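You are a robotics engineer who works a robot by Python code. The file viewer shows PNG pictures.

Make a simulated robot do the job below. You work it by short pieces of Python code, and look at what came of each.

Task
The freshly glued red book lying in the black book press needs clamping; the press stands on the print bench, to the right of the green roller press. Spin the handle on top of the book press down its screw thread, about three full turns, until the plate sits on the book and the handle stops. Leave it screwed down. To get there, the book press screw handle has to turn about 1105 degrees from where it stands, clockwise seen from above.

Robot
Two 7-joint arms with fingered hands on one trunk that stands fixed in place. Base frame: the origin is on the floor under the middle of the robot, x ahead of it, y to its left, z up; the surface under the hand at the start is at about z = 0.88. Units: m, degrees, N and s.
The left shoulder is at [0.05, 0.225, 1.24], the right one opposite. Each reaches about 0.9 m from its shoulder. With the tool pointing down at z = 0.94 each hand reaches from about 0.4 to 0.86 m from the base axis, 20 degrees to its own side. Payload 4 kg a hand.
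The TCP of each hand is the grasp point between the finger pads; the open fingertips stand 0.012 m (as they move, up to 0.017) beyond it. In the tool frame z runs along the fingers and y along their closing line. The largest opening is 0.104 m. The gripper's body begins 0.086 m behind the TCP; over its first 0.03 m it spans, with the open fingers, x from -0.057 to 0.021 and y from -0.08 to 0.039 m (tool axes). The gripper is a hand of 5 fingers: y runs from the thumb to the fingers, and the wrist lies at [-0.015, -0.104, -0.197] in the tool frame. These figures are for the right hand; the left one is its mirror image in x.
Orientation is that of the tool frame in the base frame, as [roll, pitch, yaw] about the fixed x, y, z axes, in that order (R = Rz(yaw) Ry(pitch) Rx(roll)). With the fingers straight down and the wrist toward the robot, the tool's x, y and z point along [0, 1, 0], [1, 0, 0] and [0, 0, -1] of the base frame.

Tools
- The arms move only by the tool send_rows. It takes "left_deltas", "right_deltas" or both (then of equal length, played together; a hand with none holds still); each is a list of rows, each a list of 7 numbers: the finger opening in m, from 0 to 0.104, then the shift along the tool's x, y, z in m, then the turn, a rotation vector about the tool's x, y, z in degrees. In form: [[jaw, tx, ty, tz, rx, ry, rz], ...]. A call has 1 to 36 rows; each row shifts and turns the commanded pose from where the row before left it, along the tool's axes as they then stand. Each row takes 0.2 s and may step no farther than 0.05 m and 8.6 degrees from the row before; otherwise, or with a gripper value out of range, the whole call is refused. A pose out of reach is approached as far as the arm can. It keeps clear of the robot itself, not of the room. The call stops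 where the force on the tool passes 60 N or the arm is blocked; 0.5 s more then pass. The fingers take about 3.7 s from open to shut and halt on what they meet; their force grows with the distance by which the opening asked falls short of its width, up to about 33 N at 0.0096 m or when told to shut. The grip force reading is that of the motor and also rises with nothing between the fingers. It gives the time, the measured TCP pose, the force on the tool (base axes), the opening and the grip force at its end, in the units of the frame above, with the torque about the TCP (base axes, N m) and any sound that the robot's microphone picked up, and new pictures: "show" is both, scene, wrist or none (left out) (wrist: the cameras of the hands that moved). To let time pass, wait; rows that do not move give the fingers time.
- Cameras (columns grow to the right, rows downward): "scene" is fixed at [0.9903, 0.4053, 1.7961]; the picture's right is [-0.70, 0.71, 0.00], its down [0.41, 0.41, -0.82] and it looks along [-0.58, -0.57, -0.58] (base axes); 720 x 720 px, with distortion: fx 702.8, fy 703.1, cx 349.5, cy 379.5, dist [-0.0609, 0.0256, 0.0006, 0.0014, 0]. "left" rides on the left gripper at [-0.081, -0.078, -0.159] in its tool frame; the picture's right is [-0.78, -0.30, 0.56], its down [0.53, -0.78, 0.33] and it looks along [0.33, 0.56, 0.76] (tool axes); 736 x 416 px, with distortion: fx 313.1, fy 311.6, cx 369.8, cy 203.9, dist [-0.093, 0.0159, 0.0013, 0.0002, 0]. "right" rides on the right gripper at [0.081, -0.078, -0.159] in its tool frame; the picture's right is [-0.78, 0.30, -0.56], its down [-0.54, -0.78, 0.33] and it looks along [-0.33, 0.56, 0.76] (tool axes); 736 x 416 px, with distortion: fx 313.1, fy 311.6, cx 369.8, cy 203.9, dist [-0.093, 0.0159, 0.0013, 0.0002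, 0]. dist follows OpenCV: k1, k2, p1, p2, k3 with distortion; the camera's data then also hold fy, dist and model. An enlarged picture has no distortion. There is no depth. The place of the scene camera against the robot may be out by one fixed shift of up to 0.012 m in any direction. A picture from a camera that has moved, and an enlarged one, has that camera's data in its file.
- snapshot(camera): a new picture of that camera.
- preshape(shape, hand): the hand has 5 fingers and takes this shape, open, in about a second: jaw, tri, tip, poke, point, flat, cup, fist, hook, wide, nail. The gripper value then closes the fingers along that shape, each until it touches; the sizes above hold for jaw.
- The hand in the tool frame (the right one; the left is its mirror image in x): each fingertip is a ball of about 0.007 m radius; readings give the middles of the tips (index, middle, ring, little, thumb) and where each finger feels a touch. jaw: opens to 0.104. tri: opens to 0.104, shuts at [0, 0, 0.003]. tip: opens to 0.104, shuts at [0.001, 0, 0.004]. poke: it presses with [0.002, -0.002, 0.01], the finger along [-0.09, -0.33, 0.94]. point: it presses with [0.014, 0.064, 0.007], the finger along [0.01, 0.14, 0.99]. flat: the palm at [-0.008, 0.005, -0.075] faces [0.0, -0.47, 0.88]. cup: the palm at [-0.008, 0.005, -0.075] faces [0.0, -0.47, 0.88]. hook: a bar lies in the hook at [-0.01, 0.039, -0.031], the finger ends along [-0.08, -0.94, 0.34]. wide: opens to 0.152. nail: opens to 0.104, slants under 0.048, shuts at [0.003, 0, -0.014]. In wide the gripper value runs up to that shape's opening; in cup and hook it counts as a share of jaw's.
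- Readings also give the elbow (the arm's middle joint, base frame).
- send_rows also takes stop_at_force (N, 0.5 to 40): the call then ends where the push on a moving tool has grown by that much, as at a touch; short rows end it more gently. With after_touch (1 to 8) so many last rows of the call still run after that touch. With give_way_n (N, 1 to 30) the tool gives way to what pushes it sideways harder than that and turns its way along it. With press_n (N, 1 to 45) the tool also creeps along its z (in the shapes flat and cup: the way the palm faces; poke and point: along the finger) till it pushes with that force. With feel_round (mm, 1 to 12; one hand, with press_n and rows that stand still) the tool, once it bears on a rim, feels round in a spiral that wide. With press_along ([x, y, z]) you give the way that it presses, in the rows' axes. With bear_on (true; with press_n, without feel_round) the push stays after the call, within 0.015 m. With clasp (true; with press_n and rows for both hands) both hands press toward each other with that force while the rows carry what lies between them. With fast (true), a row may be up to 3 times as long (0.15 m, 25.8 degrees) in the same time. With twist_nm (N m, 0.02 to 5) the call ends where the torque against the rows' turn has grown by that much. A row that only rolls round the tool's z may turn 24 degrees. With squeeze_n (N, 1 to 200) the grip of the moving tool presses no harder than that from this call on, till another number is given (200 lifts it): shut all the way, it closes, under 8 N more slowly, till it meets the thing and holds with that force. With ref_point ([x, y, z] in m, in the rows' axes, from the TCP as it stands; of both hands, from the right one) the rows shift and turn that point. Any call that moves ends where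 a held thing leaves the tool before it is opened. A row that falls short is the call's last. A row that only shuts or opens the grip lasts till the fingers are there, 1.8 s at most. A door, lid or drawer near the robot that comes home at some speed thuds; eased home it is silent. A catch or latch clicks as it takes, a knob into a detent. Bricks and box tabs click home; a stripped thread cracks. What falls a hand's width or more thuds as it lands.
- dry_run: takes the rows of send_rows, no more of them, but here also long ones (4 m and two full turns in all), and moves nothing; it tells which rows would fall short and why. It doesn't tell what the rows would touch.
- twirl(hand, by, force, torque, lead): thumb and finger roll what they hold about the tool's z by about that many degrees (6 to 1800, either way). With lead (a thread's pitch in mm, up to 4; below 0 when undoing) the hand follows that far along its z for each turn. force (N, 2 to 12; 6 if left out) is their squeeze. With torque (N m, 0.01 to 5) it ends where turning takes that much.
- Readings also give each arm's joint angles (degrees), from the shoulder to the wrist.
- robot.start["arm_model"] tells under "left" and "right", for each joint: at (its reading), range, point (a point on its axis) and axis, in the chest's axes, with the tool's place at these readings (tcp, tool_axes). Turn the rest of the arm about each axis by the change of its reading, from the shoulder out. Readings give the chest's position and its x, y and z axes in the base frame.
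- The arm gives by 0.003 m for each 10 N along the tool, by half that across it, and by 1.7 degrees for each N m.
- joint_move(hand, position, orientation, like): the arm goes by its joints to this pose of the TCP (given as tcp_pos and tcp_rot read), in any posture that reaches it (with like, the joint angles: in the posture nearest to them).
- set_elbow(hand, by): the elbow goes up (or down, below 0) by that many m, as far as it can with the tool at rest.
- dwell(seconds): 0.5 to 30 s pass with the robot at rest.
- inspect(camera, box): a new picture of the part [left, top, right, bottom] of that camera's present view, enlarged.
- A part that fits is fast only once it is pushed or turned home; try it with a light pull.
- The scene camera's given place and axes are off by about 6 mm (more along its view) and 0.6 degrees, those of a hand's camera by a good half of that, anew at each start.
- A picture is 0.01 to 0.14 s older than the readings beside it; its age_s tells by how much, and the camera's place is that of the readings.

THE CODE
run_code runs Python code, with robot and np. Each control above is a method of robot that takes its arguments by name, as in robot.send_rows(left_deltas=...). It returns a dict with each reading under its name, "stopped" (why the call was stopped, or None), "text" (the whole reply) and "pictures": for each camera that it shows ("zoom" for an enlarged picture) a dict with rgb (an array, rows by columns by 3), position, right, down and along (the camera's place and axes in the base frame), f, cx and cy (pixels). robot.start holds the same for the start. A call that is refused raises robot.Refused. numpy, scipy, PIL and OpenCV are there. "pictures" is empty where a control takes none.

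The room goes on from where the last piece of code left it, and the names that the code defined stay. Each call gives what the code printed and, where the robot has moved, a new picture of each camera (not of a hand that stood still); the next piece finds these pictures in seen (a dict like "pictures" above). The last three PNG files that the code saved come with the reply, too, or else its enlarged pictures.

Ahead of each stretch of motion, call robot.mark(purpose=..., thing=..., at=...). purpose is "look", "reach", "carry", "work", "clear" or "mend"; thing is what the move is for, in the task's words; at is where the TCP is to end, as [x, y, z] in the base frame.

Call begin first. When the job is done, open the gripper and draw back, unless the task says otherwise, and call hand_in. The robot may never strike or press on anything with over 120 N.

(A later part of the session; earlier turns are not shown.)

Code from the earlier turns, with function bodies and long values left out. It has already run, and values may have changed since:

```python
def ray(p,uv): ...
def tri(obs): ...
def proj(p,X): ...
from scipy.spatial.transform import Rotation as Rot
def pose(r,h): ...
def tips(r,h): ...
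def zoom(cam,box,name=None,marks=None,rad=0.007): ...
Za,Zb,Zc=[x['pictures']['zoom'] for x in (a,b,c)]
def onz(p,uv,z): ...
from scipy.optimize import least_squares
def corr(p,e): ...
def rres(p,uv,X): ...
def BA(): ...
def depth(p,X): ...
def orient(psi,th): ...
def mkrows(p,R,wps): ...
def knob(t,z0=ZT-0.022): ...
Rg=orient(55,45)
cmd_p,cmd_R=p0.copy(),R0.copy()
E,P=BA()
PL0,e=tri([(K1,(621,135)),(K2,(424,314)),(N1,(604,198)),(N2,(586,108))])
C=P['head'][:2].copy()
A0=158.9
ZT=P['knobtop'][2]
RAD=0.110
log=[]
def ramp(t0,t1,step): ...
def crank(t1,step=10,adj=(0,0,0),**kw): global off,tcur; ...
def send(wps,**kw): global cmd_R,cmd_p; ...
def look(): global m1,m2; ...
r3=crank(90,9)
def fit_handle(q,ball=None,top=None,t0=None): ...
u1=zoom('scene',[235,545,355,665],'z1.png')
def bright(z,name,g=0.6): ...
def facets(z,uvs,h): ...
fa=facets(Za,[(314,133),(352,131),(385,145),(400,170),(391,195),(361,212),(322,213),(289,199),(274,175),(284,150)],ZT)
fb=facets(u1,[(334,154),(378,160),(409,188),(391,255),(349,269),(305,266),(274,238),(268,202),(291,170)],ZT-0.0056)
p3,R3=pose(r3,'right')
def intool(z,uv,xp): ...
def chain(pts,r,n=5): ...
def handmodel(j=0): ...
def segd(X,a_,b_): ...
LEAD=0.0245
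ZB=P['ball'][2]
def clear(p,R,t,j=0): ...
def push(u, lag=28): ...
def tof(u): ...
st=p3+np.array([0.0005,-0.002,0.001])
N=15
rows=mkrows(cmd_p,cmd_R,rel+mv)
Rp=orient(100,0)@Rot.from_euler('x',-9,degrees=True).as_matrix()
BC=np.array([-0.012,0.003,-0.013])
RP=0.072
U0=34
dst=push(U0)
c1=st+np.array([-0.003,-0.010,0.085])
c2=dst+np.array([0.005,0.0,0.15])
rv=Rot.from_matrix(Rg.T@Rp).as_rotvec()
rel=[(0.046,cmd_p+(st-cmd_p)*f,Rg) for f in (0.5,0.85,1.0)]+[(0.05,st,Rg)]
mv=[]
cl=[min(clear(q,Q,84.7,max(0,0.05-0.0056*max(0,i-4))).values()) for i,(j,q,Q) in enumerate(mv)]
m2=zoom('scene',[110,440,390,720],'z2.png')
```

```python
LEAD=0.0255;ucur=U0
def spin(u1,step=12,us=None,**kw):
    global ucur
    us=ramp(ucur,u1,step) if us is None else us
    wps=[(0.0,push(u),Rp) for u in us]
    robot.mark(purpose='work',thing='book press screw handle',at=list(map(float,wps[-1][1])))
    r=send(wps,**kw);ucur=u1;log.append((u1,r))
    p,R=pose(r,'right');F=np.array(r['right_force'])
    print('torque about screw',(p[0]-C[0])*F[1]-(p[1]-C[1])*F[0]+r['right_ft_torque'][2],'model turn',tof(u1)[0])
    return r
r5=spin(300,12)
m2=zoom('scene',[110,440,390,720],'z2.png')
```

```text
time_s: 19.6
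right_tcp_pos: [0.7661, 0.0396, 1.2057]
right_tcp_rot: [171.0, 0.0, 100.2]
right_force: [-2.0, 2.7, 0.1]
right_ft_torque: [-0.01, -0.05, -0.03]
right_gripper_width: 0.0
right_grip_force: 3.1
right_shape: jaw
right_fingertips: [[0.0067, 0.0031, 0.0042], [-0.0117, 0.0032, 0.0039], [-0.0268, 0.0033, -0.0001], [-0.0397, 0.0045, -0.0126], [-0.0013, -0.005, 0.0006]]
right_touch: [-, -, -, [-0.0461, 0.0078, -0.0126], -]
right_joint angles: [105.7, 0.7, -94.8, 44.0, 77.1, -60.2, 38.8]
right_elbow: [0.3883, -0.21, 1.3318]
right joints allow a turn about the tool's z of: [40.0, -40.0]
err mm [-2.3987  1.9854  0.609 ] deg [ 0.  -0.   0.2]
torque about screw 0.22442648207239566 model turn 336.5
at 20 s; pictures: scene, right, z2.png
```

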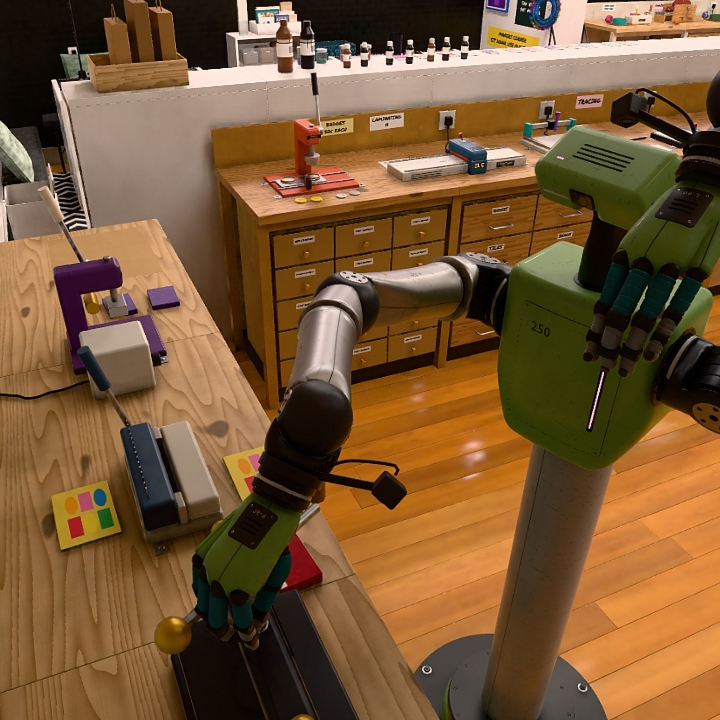

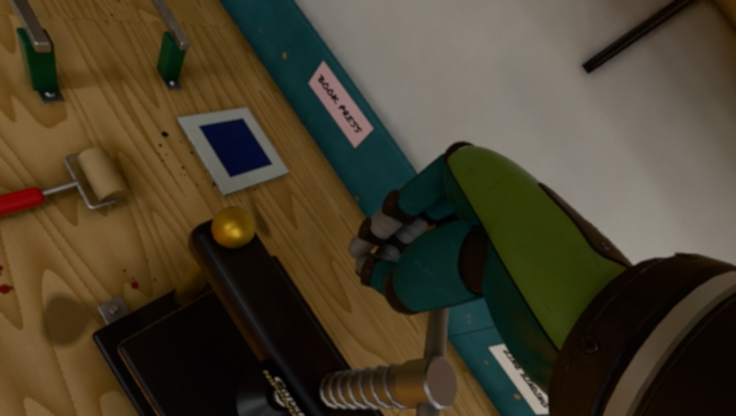

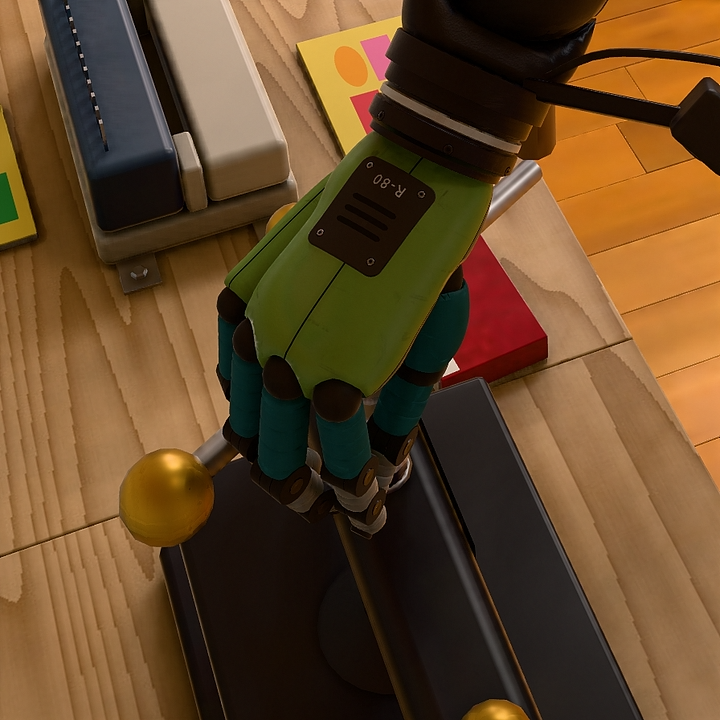

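```python
x=fit_handle(corr(m2,E[0]),ball=(166.5,497),t0=330)
newlead=x[1]/x[0]*360
assert 0.023<newlead<0.029
LEAD=newlead;BC[2]=-0.015
print({k:round(v,3) for k,v in tof(355)[1].items()})
r6=spin(720,12.5)
m2=zoom('scene',[110,440,390,720],'z2.png')
```

```text
turn, drop [330.9294   0.0229] lead 0.02489166174734986 [ 0. -0.]
{'bar': 0.003, 'ball': -0.0, 'knob': 0.032, 'screw': 0.011, 'beam': 0.083, 'nuts': 0.131}
time_s: 27.1
right_tcp_pos: [0.7768, -0.0324, 1.1762]
right_tcp_rot: [170.8, 0.2, 100.3]
right_force: [0.3, 2.9, 1.6]
right_ft_torque: [-0.1, -0.06, -0.04]
right_gripper_width: 0.0007
right_grip_force: 2.8
right_shape: jaw
right_fingertips: [[0.0116, 0.004, 0.005], [-0.0102, 0.0004, 0.0035], [-0.0268, 0.0033, -0.0001], [-0.0382, 0.0046, -0.0129], [-0.0004, 0.0015, -0.0049]]
right_touch: [-, -, -, [-0.0462, 0.007, -0.0168], -]
right_joint angles: [103.0, 11.0, -95.0, 52.2, 75.2, -57.0, 37.6]
right_elbow: [0.3917, -0.2729, 1.3156]
right joints allow a turn about the tool's z of: [60.0, -50.0]
err mm [-3.146   1.0642  1.5704] deg [-0.1616 -0.2321  0.3003]
torque about screw 0.14181699839705733 model turn 744.5
at 27 s; pictures: scene, right, z2.png
```

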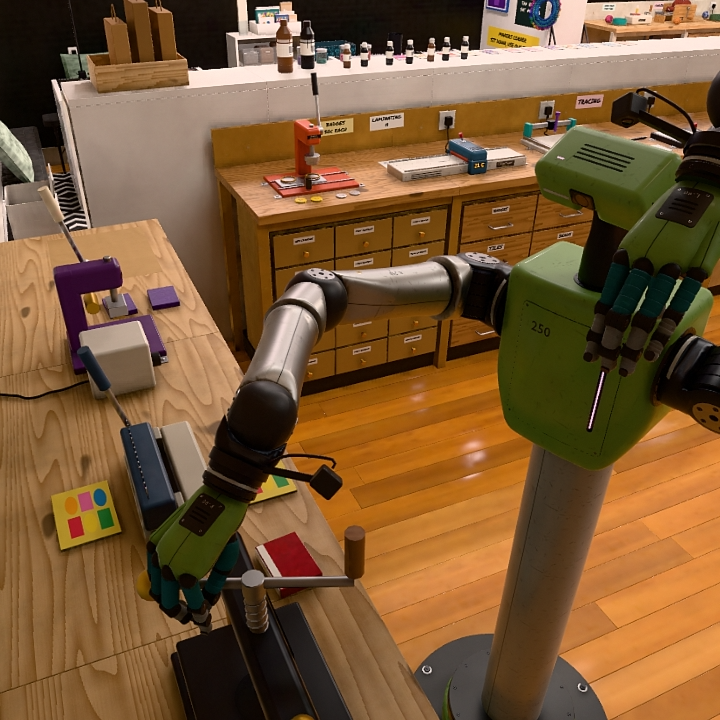

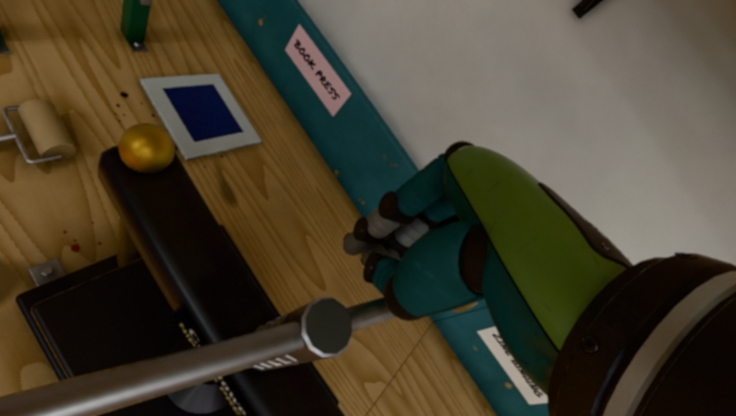

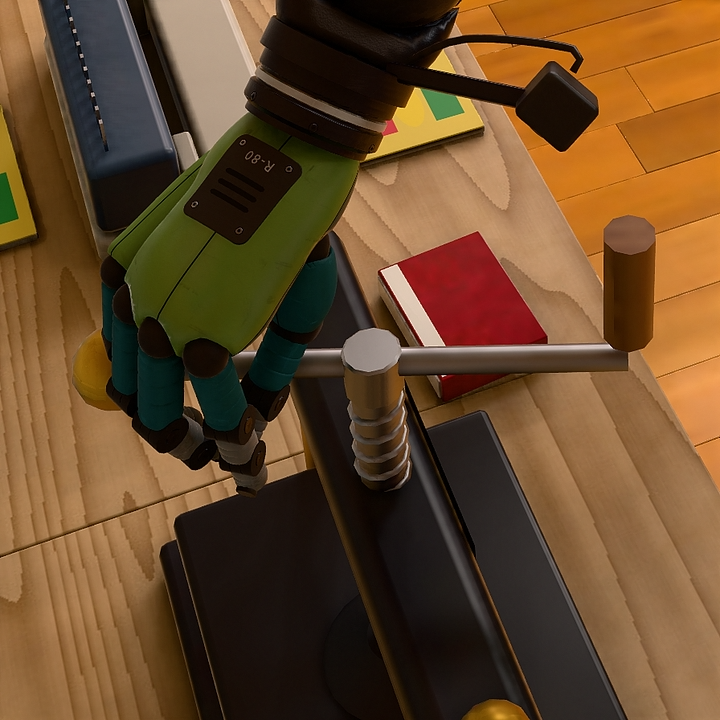

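```python
x=fit_handle(corr(m2,E[0]),top=(629.5,232),t0=742)
LEAD=x[1]/x[0]*360;assert 0.024<LEAD<0.026
r7=spin(1064,12.5)
if r7['stopped'] is None and np.linalg.norm(r7['right_force'])<8:
    r8=spin(1106,us=np.arange(1067,1106.1,3),stop_at_force=11)
m2=zoom('scene',[110,440,390,720],'z2.png')
```

```text
turn, drop [740.835    0.0524] lead 0.025473126949401143 [ 0. -0.]
time_s: 33.4
right_tcp_pos: [0.7848, -0.0123, 1.1504]
right_tcp_rot: [171.1, 0.1, 100.3]
right_force: [0.3, 2.3, 0.0]
right_ft_torque: [-0.06, 0.0, 0.02]
right_gripper_width: 0.0
right_grip_force: 3.0
right_shape: jaw
right_fingertips: [[0.0108, 0.0019, 0.0039], [-0.012, 0.0007, 0.0032], [-0.0268, 0.0033, -0.0001], [-0.0398, 0.0053, -0.0132], [-0.0019, 0.0047, -0.0027]]
right_touch: [-, -, -, [-0.0437, 0.0028, -0.0152], -]
right_joint angles: [100.1, 8.0, -94.2, 49.4, 72.7, -55.9, 38.6]
right_elbow: [0.3938, -0.2545, 1.2991]
right joints allow a turn about the tool's z of: [50.0, -50.0]
err mm [0.3117 1.6448 1.3195] deg [-0.1161  0.0808  0.2999]
torque about screw 0.17738558162708762 model turn 1091.0
time_s: 36.7
right_tcp_pos: [0.7611, -0.0596, 1.1479]
right_tcp_rot: [171.0, 0.2, 100.2]
right_force: [-0.5, 3.0, 1.4]
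right_ft_torque: [-0.07, -0.03, 0.01]
right_gripper_width: 0.0
right_grip_force: 24.8
right_shape: jaw
right_fingertips: [[0.0047, -0.0032, 0.0008], [-0.0129, 0.002, 0.0043], [-0.0271, 0.0044, -0.0001], [-0.0391, 0.0037, -0.013], [-0.0039, 0.0098, -0.0056]]
right_touch: [-, -, -, [-0.0434, 0.0028, -0.015], -]
right_joint angles: [101.5, 18.1, -95.9, 62.9, 71.4, -56.1, 42.6]
right_elbow: [0.3824, -0.3147, 1.3054]
right joints allow a turn about the tool's z of: [70.0, -60.0]
err mm [-0.6852  0.6875  1.7914] deg [-0.1969 -0.0351  0.2   ]
torque about screw 0.1267346105017316 model turn 1141.5
at 37 s; pictures: scene, right, z2.png
```

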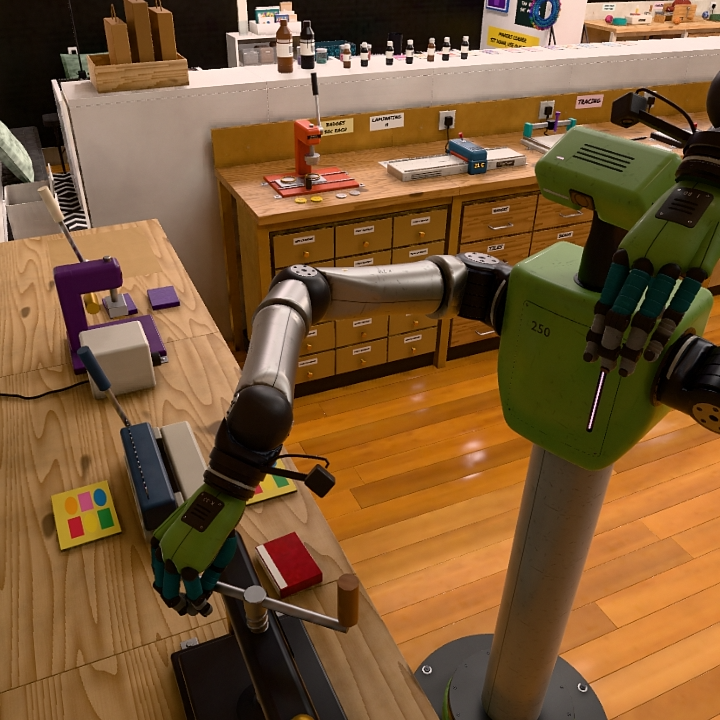

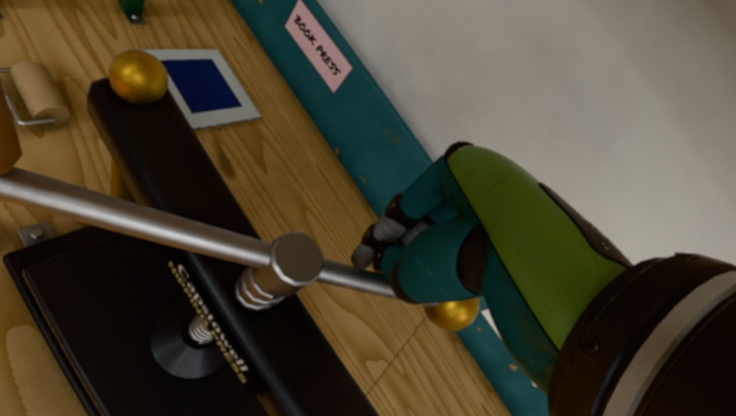

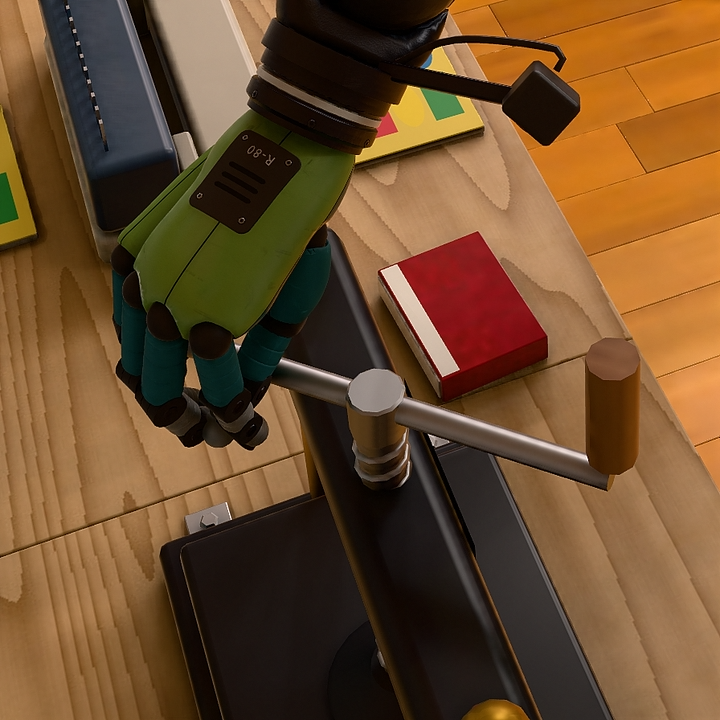

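```python
x=fit_handle(corr(m2,E[0]),top=(613,359.5),t0=1130)
k3=zoom('left',[465,110,635,210],'z1.png');bright(k3,'z1.png',0.7)
K3=corr(k3,E[2]);print('plate corner',PL0-[0,0,x[1]],proj(K3,PL0-[0,0,x[1]]))
qb=corr(Zb,E[0]);dirc=(qb['position']-P['head']);dirc[2]=0;dirc/=np.linalg.norm(dirc)
o,d=ray(qb,(378,648));t=((P['head']+0.012*dirc-o)@dirc)/(d@dirc);print('beam top',(o+t*d)[2])
print(tips(r8,'right'))
for u in range(1106,1200,10): print(u,push(u),{k:round(v,3) for k,v in clear(push(u),Rp,u+30).items()})
k4=zoom('left',[425,0,645,220],'z2.png');bright(k4,'z2.png',0.7)
```

```text
turn, drop [1123.997     0.0783] lead 0.025071758773368622 [-0.  0.]
plate corner [ 0.5905 -0.1025  0.9423] [613.4584 212.35  ]
beam top 1.1162119316289854
[[ 0.7573 -0.0555  1.1466]
 [ 0.766  -0.0718  1.144 ]
 [ 0.7702 -0.0855  1.1488]
 [ 0.7696 -0.0977  1.1615]
 [ 0.7705 -0.0619  1.155 ]]
1106 [ 0.7618 -0.0603  1.1461] {'bar': -0.004, 'ball': 0.02, 'knob': 0.074, 'screw': 0.025, 'beam': 0.037, 'nuts': 0.092}
1116 [ 0.7519 -0.068   1.1454] {'bar': -0.006, 'ball': 0.026, 'knob': 0.095, 'screw': 0.031, 'beam': 0.032, 'nuts': 0.082}
1126 [ 0.7408 -0.0739  1.1447] {'bar': -0.006, 'ball': 0.024, 'knob': 0.116, 'screw': 0.035, 'beam': 0.025, 'nuts': 0.073}
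1136 [ 0.7288 -0.0777  1.144 ] {'bar': -0.007, 'ball': 0.018, 'knob': 0.13, 'screw': 0.033, 'beam': 0.019, 'nuts': 0.066}
1146 [ 0.7164 -0.0795  1.1433] {'bar': -0.006, 'ball': 0.012, 'knob': 0.128, 'screw': 0.031, 'beam': 0.013, 'nuts': 0.059}
1156 [ 0.7039 -0.079   1.1426] {'bar': -0.005, 'ball': 0.007, 'knob': 0.127, 'screw': 0.027, 'beam': 0.01, 'nuts': 0.048}
1166 [ 0.6916 -0.0764  1.1419] {'bar': -0.003, 'ball': 0.003, 'knob': 0.126, 'screw': 0.025, 'beam': 0.01, 'nuts': 0.041}
1176 [ 0.68   -0.0716  1.1412] {'bar': -0.0, 'ball': 0.001, 'knob': 0.126, 'screw': 0.023, 'beam': 0.011, 'nuts': 0.036}
1186 [ 0.6693 -0.065   1.1404] {'bar': 0.003, 'ball': 0.001, 'knob': 0.128, 'screw': 0.023, 'beam': 0.012, 'nuts': 0.036}
1196 [ 0.66   -0.0566  1.1397] {'bar': 0.003, 'ball': 0.003, 'knob': 0.126, 'screw': 0.024, 'beam': 0.017, 'nuts': 0.041}
at 37 s; pictures: z1.png, z2.png
```

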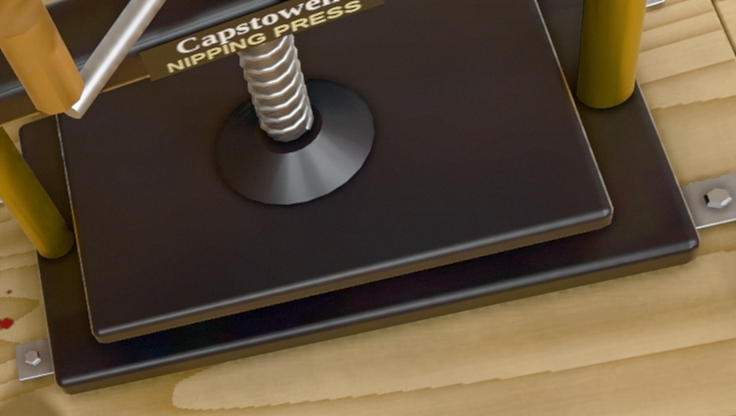

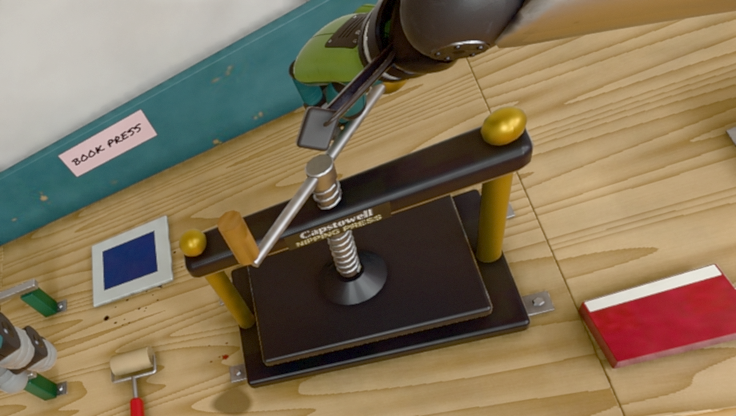

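```python
LEAD=0.025
r9=spin(1178,us=np.arange(1109,1178.1,3),stop_at_force=11)
m2=zoom('scene',[110,440,390,720],'z2.png')
```

```text
time_s: 38.2
right_tcp_pos: [0.7524, -0.0639, 1.149]
right_tcp_rot: [170.9, -0.1, 100.6]
right_force: [2.8, 4.5, 1.2]
right_ft_torque: [-0.03, 0.05, 0.09]
right_gripper_width: 0.0
right_grip_force: 25.2
right_shape: jaw
right_fingertips: [[0.0072, -0.0027, 0.0018], [-0.0118, 0.0027, 0.0041], [-0.0274, 0.0036, 0.0004], [-0.0385, 0.0055, -0.0124], [-0.0022, 0.0113, -0.0056]]
right_touch: [-, -, -, [-0.0422, 0.0042, -0.014], [-0.0022, -0.0113, -0.0192]]
right_joint angles: [101.7, 20.0, -95.5, 65.9, 71.1, -56.5, 43.2]
right_elbow: [0.3783, -0.3257, 1.3031]
right joints allow a turn about the tool's z of: [80.0, -70.0]
stopped in row 5 (right hand): the force on the tool changed by as much as was asked; the commanded pose now lies on the row's line, as far along as the tool got
err mm [74.6428  6.556   6.401 ] deg [ 0.1163 -0.0805  0.5999]
torque about screw 0.3812164765242281 model turn 1207.5
at 38 s; pictures: scene, right, z2.png
```

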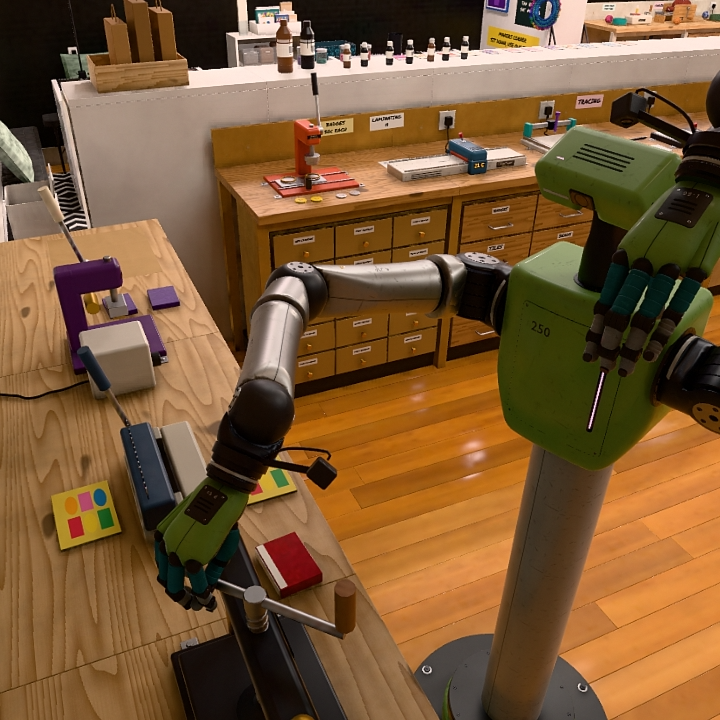

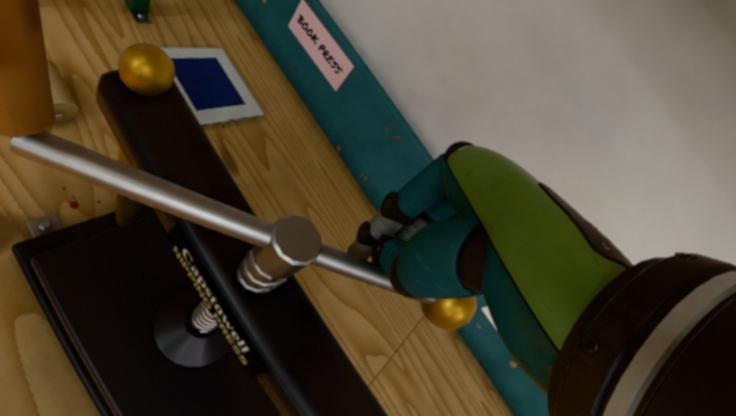

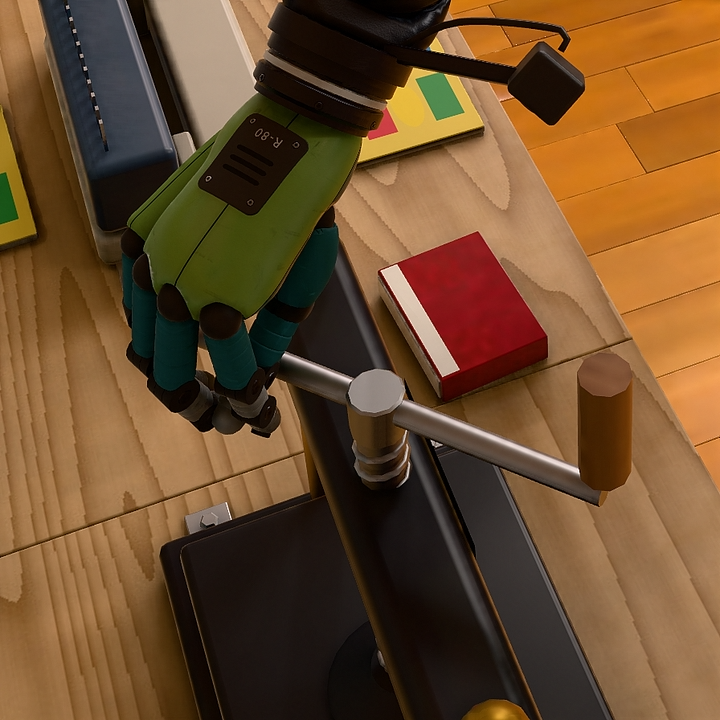

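```python
x=fit_handle(corr(m2,E[0]),top=(604.5,374),t0=1130)
before=zoom('scene',[290,550,410,670],'z1.png')
p9,_=pose(r9,'right')
uu=np.arange(1106,1125,0.1);ucur=uu[np.argmin([np.linalg.norm(push(u)-p9) for u in uu])];print(ucur)
cmd_p=push(ucur);ustart=ucur
r10=spin(ucur+18,us=ucur+np.arange(1.5,18.1,1.5),stop_at_force=15)
after=zoom('scene',[290,550,410,670],'z3.png')
m2=zoom('scene',[110,440,390,720],'z2.png')
```

```text
turn, drop [1128.5373    0.0771] lead 0.024596969813527422 [ 0. -0.]
1113.699999999993
time_s: 40.0
right_tcp_pos: [0.7485, -0.0642, 1.151]
right_tcp_rot: [171.2, -0.2, 101.2]
right_force: [5.5, 4.9, 0.7]
right_ft_torque: [0.01, 0.09, 0.11]
right_gripper_width: 0.0
right_grip_force: 24.9
right_shape: jaw
right_fingertips: [[0.0072, -0.0027, 0.0018], [-0.0113, 0.0023, 0.0029], [-0.0268, 0.0038, -0.0007], [-0.0383, 0.0067, -0.0122], [-0.0012, 0.0132, -0.0054]]
right_touch: [-, -, -, [-0.0419, 0.0048, -0.0137], [-0.0001, -0.0078, -0.0169]]
right_joint angles: [101.7, 20.6, -95.0, 66.7, 71.4, -56.8, 42.7]
right_elbow: [0.375, -0.3332, 1.3068]
right joints allow a turn about the tool's z of: [80.0, -70.0]
stopped in row 6 (right hand): the force on the tool changed by as much as was asked; the commanded pose now lies on the row's line, as far along as the tool got
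err mm [14.4357 12.1245  5.1857] deg [0.1598 0.2334 1.2003]
torque about screw 0.519072110450707 model turn 1168.699999999993
at 40 s; pictures: scene, right, z1.png, z3.png, z2.png
```

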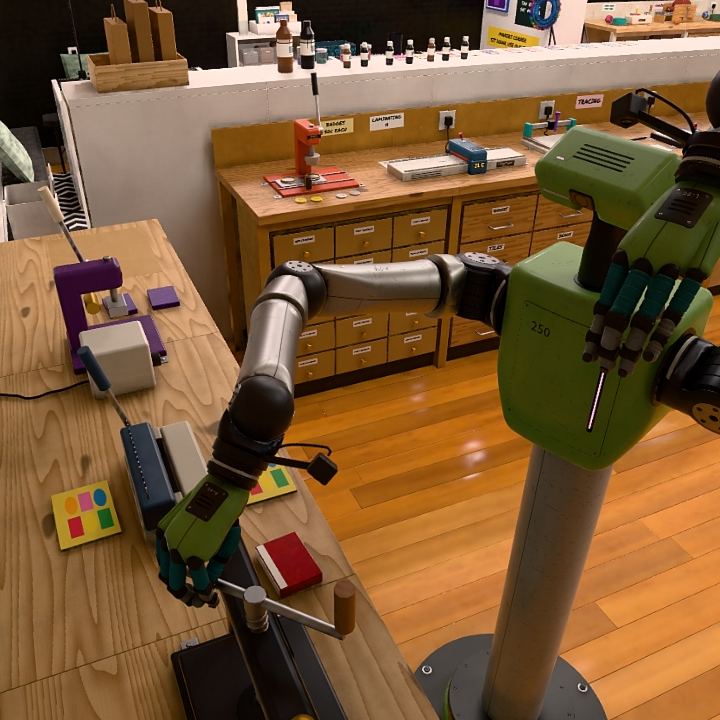

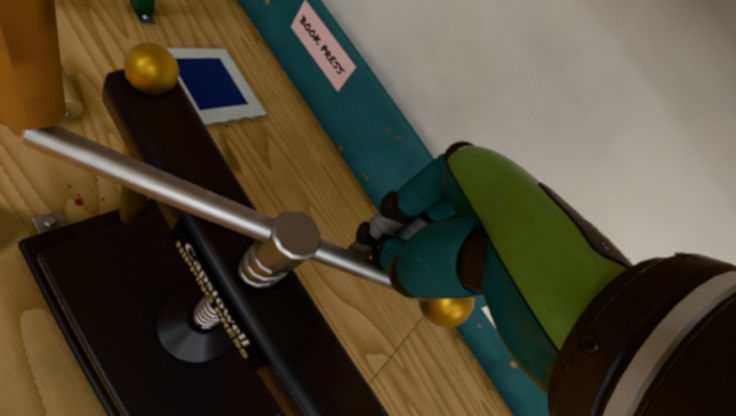

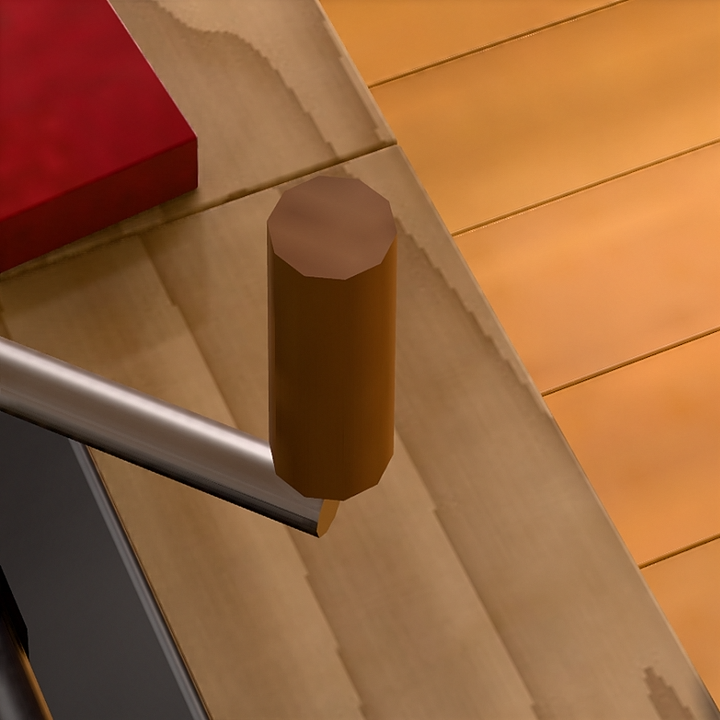

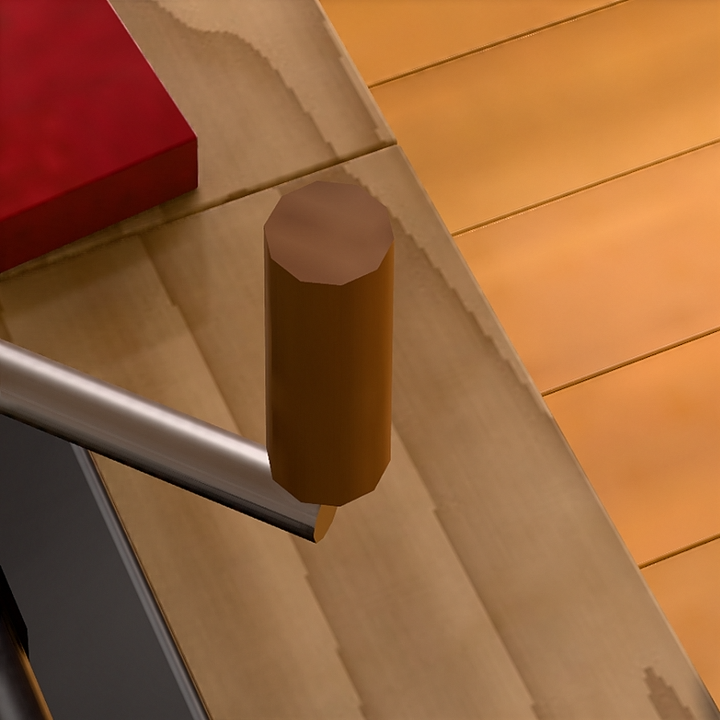

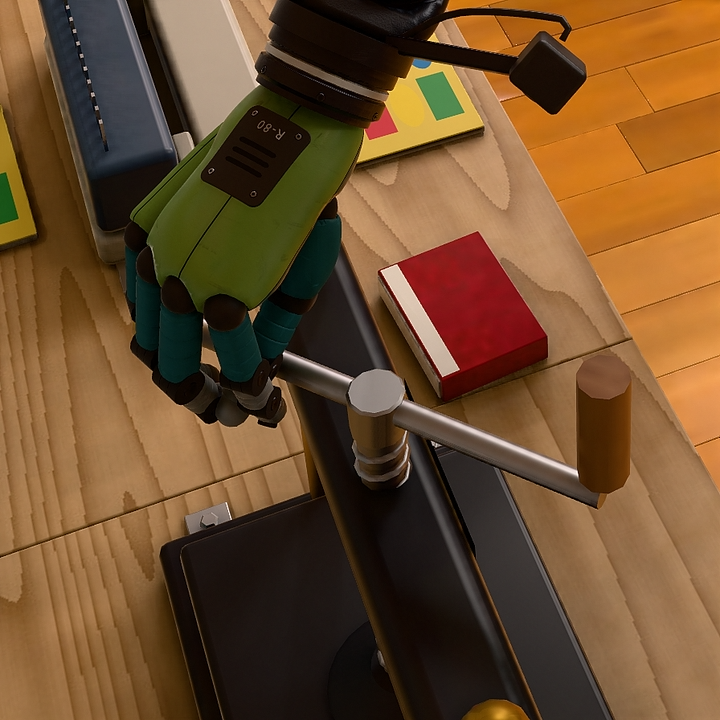

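```python
cmd_p,_=pose(r10,'right');a_=cmd_p.copy()
dst=np.array([0.62,-0.13,1.35]);c1=a_+[0.035,0.013,0.06];c2=np.array([0.74,-0.08,1.31]);N=12
wps=[]
for i in range(1,N+1):
    u=(1-np.cos(np.pi*i/N))/2
    wps.append((0.0 if i<4 else 0.104,(1-u)**3*a_+3*u*(1-u)**2*c1+3*u*u*(1-u)*c2+u**3*dst,Rp))
cl=[min(clear(q,Q,1129,min(0.104,0.008*max(0,i-2))).values()) for i,(j,q,Q) in enumerate(wps)];print(np.round(cl,3));assert min(cl[3:])>0.01
robot.mark(purpose='clear',thing='book press screw handle',at=list(map(float,dst)))
r11=send(wps)
if r11['right_gripper_width']<0.095: print(robot.dwell(seconds=1.5)['right_gripper_width'])
m2=zoom('scene',[110,440,390,720],'z2.png')
after=zoom('scene',[290,550,410,670],'z3.png')
k4=zoom('left',[425,0,645,220],'z1.png');bright(k4,'z1.png',0.7)
```

```text
[-0.014 -0.006  0.007  0.022  0.045  0.074  0.102  0.127  0.15   0.169
  0.181  0.184]
time_s: 42.9
right_tcp_pos: [0.6213, -0.1337, 1.3506]
right_tcp_rot: [171.0, -0.2, 100.9]
right_force: [0.3, -0.3, 0.5]
right_ft_torque: [0.02, 0.02, -0.02]
right_gripper_width: 0.0962
right_grip_force: 0.1
right_shape: jaw
right_fingertips: [[0.0057, 0.0582, 0.0028], [-0.0108, 0.0595, 0.0044], [-0.0271, 0.0587, 0.0003], [-0.0433, 0.0572, -0.0184], [-0.0002, -0.0601, 0.0013]]
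right_joint angles: [121.1, 35.2, -86.8, 84.4, 84.0, -77.8, 41.2]
right_elbow: [0.3053, -0.4102, 1.3955]
right joints allow a turn about the tool's z of: [110.0, -100.0]
err mm [ 1.3 -3.7  0.6] deg [0.1967 0.0363 0.9   ]
at 45 s; pictures: scene, right, z2.png, z3.png, z1.png
```

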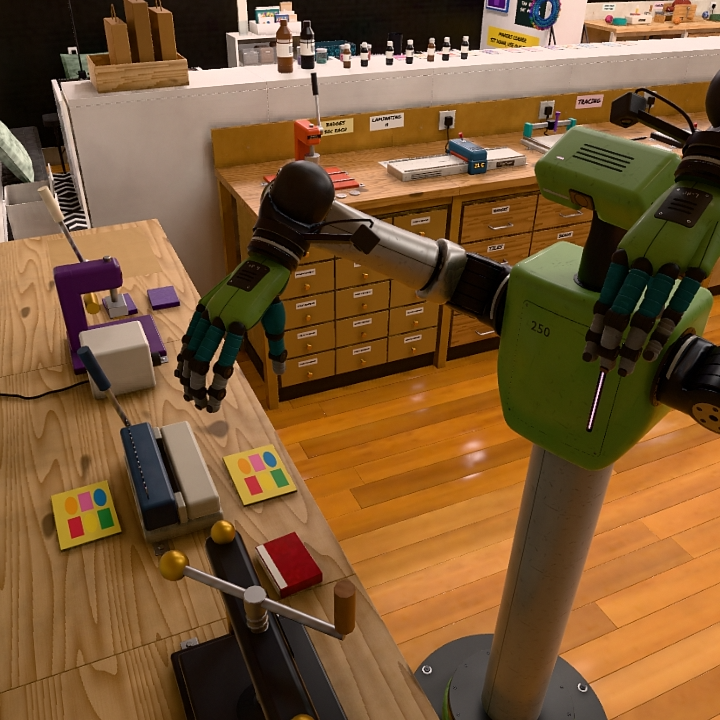

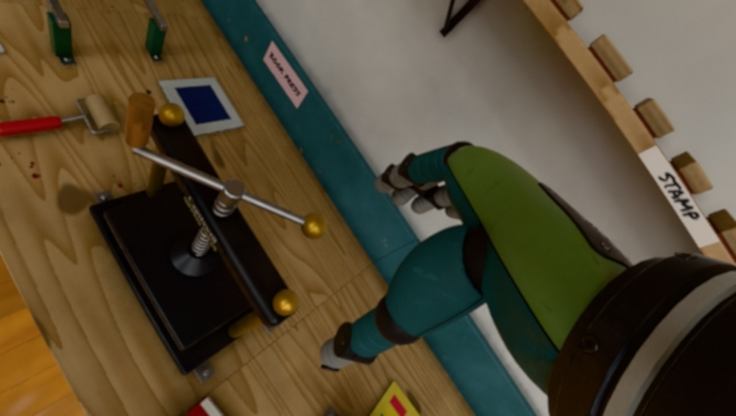

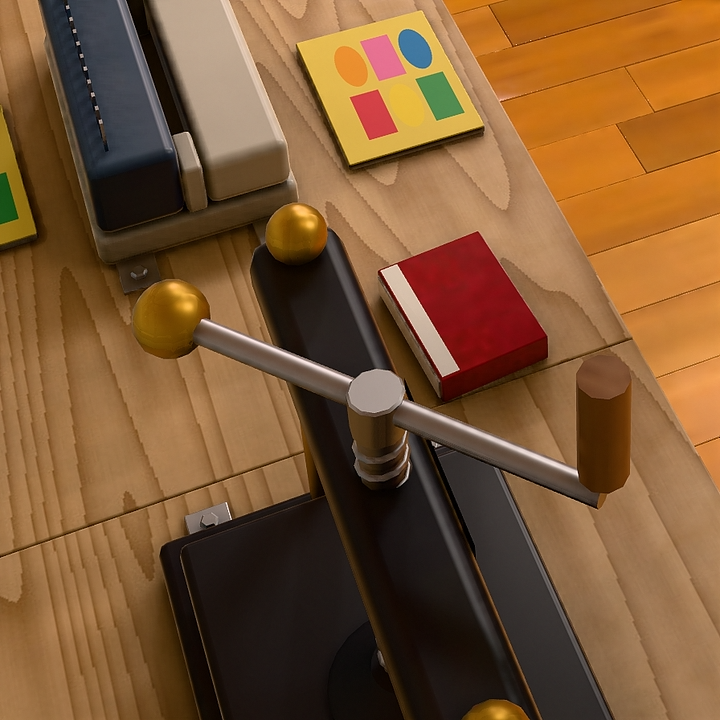

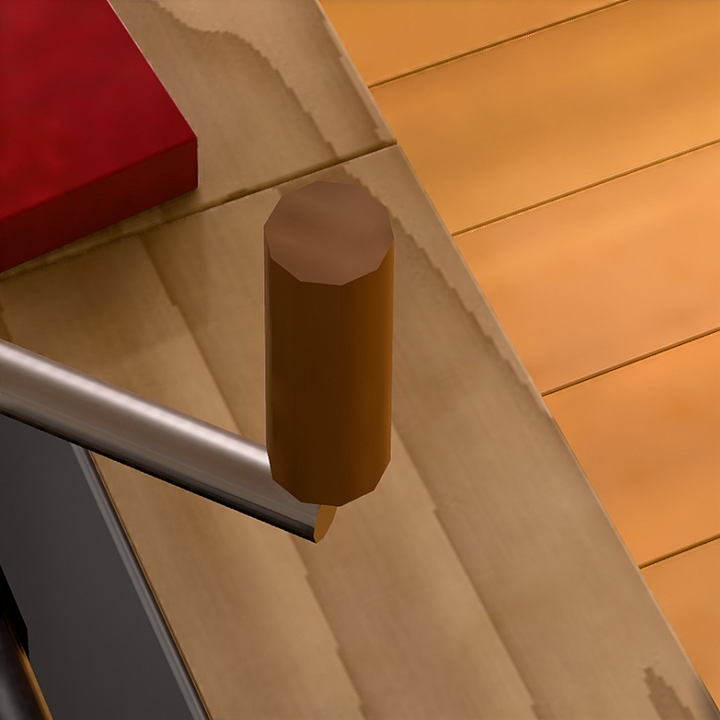

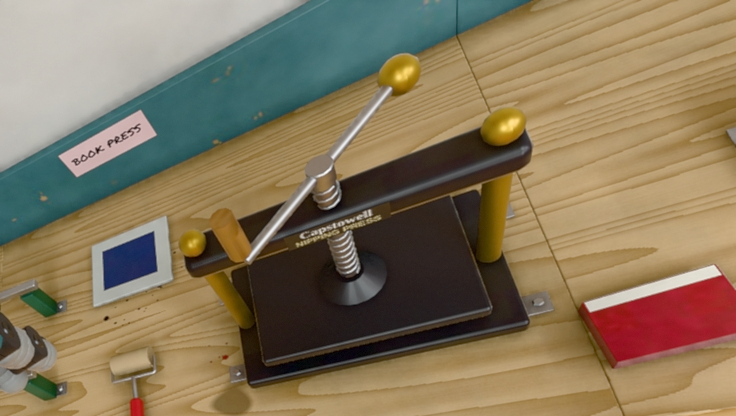

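Request:
hand_in()

```text
Handed in.
```

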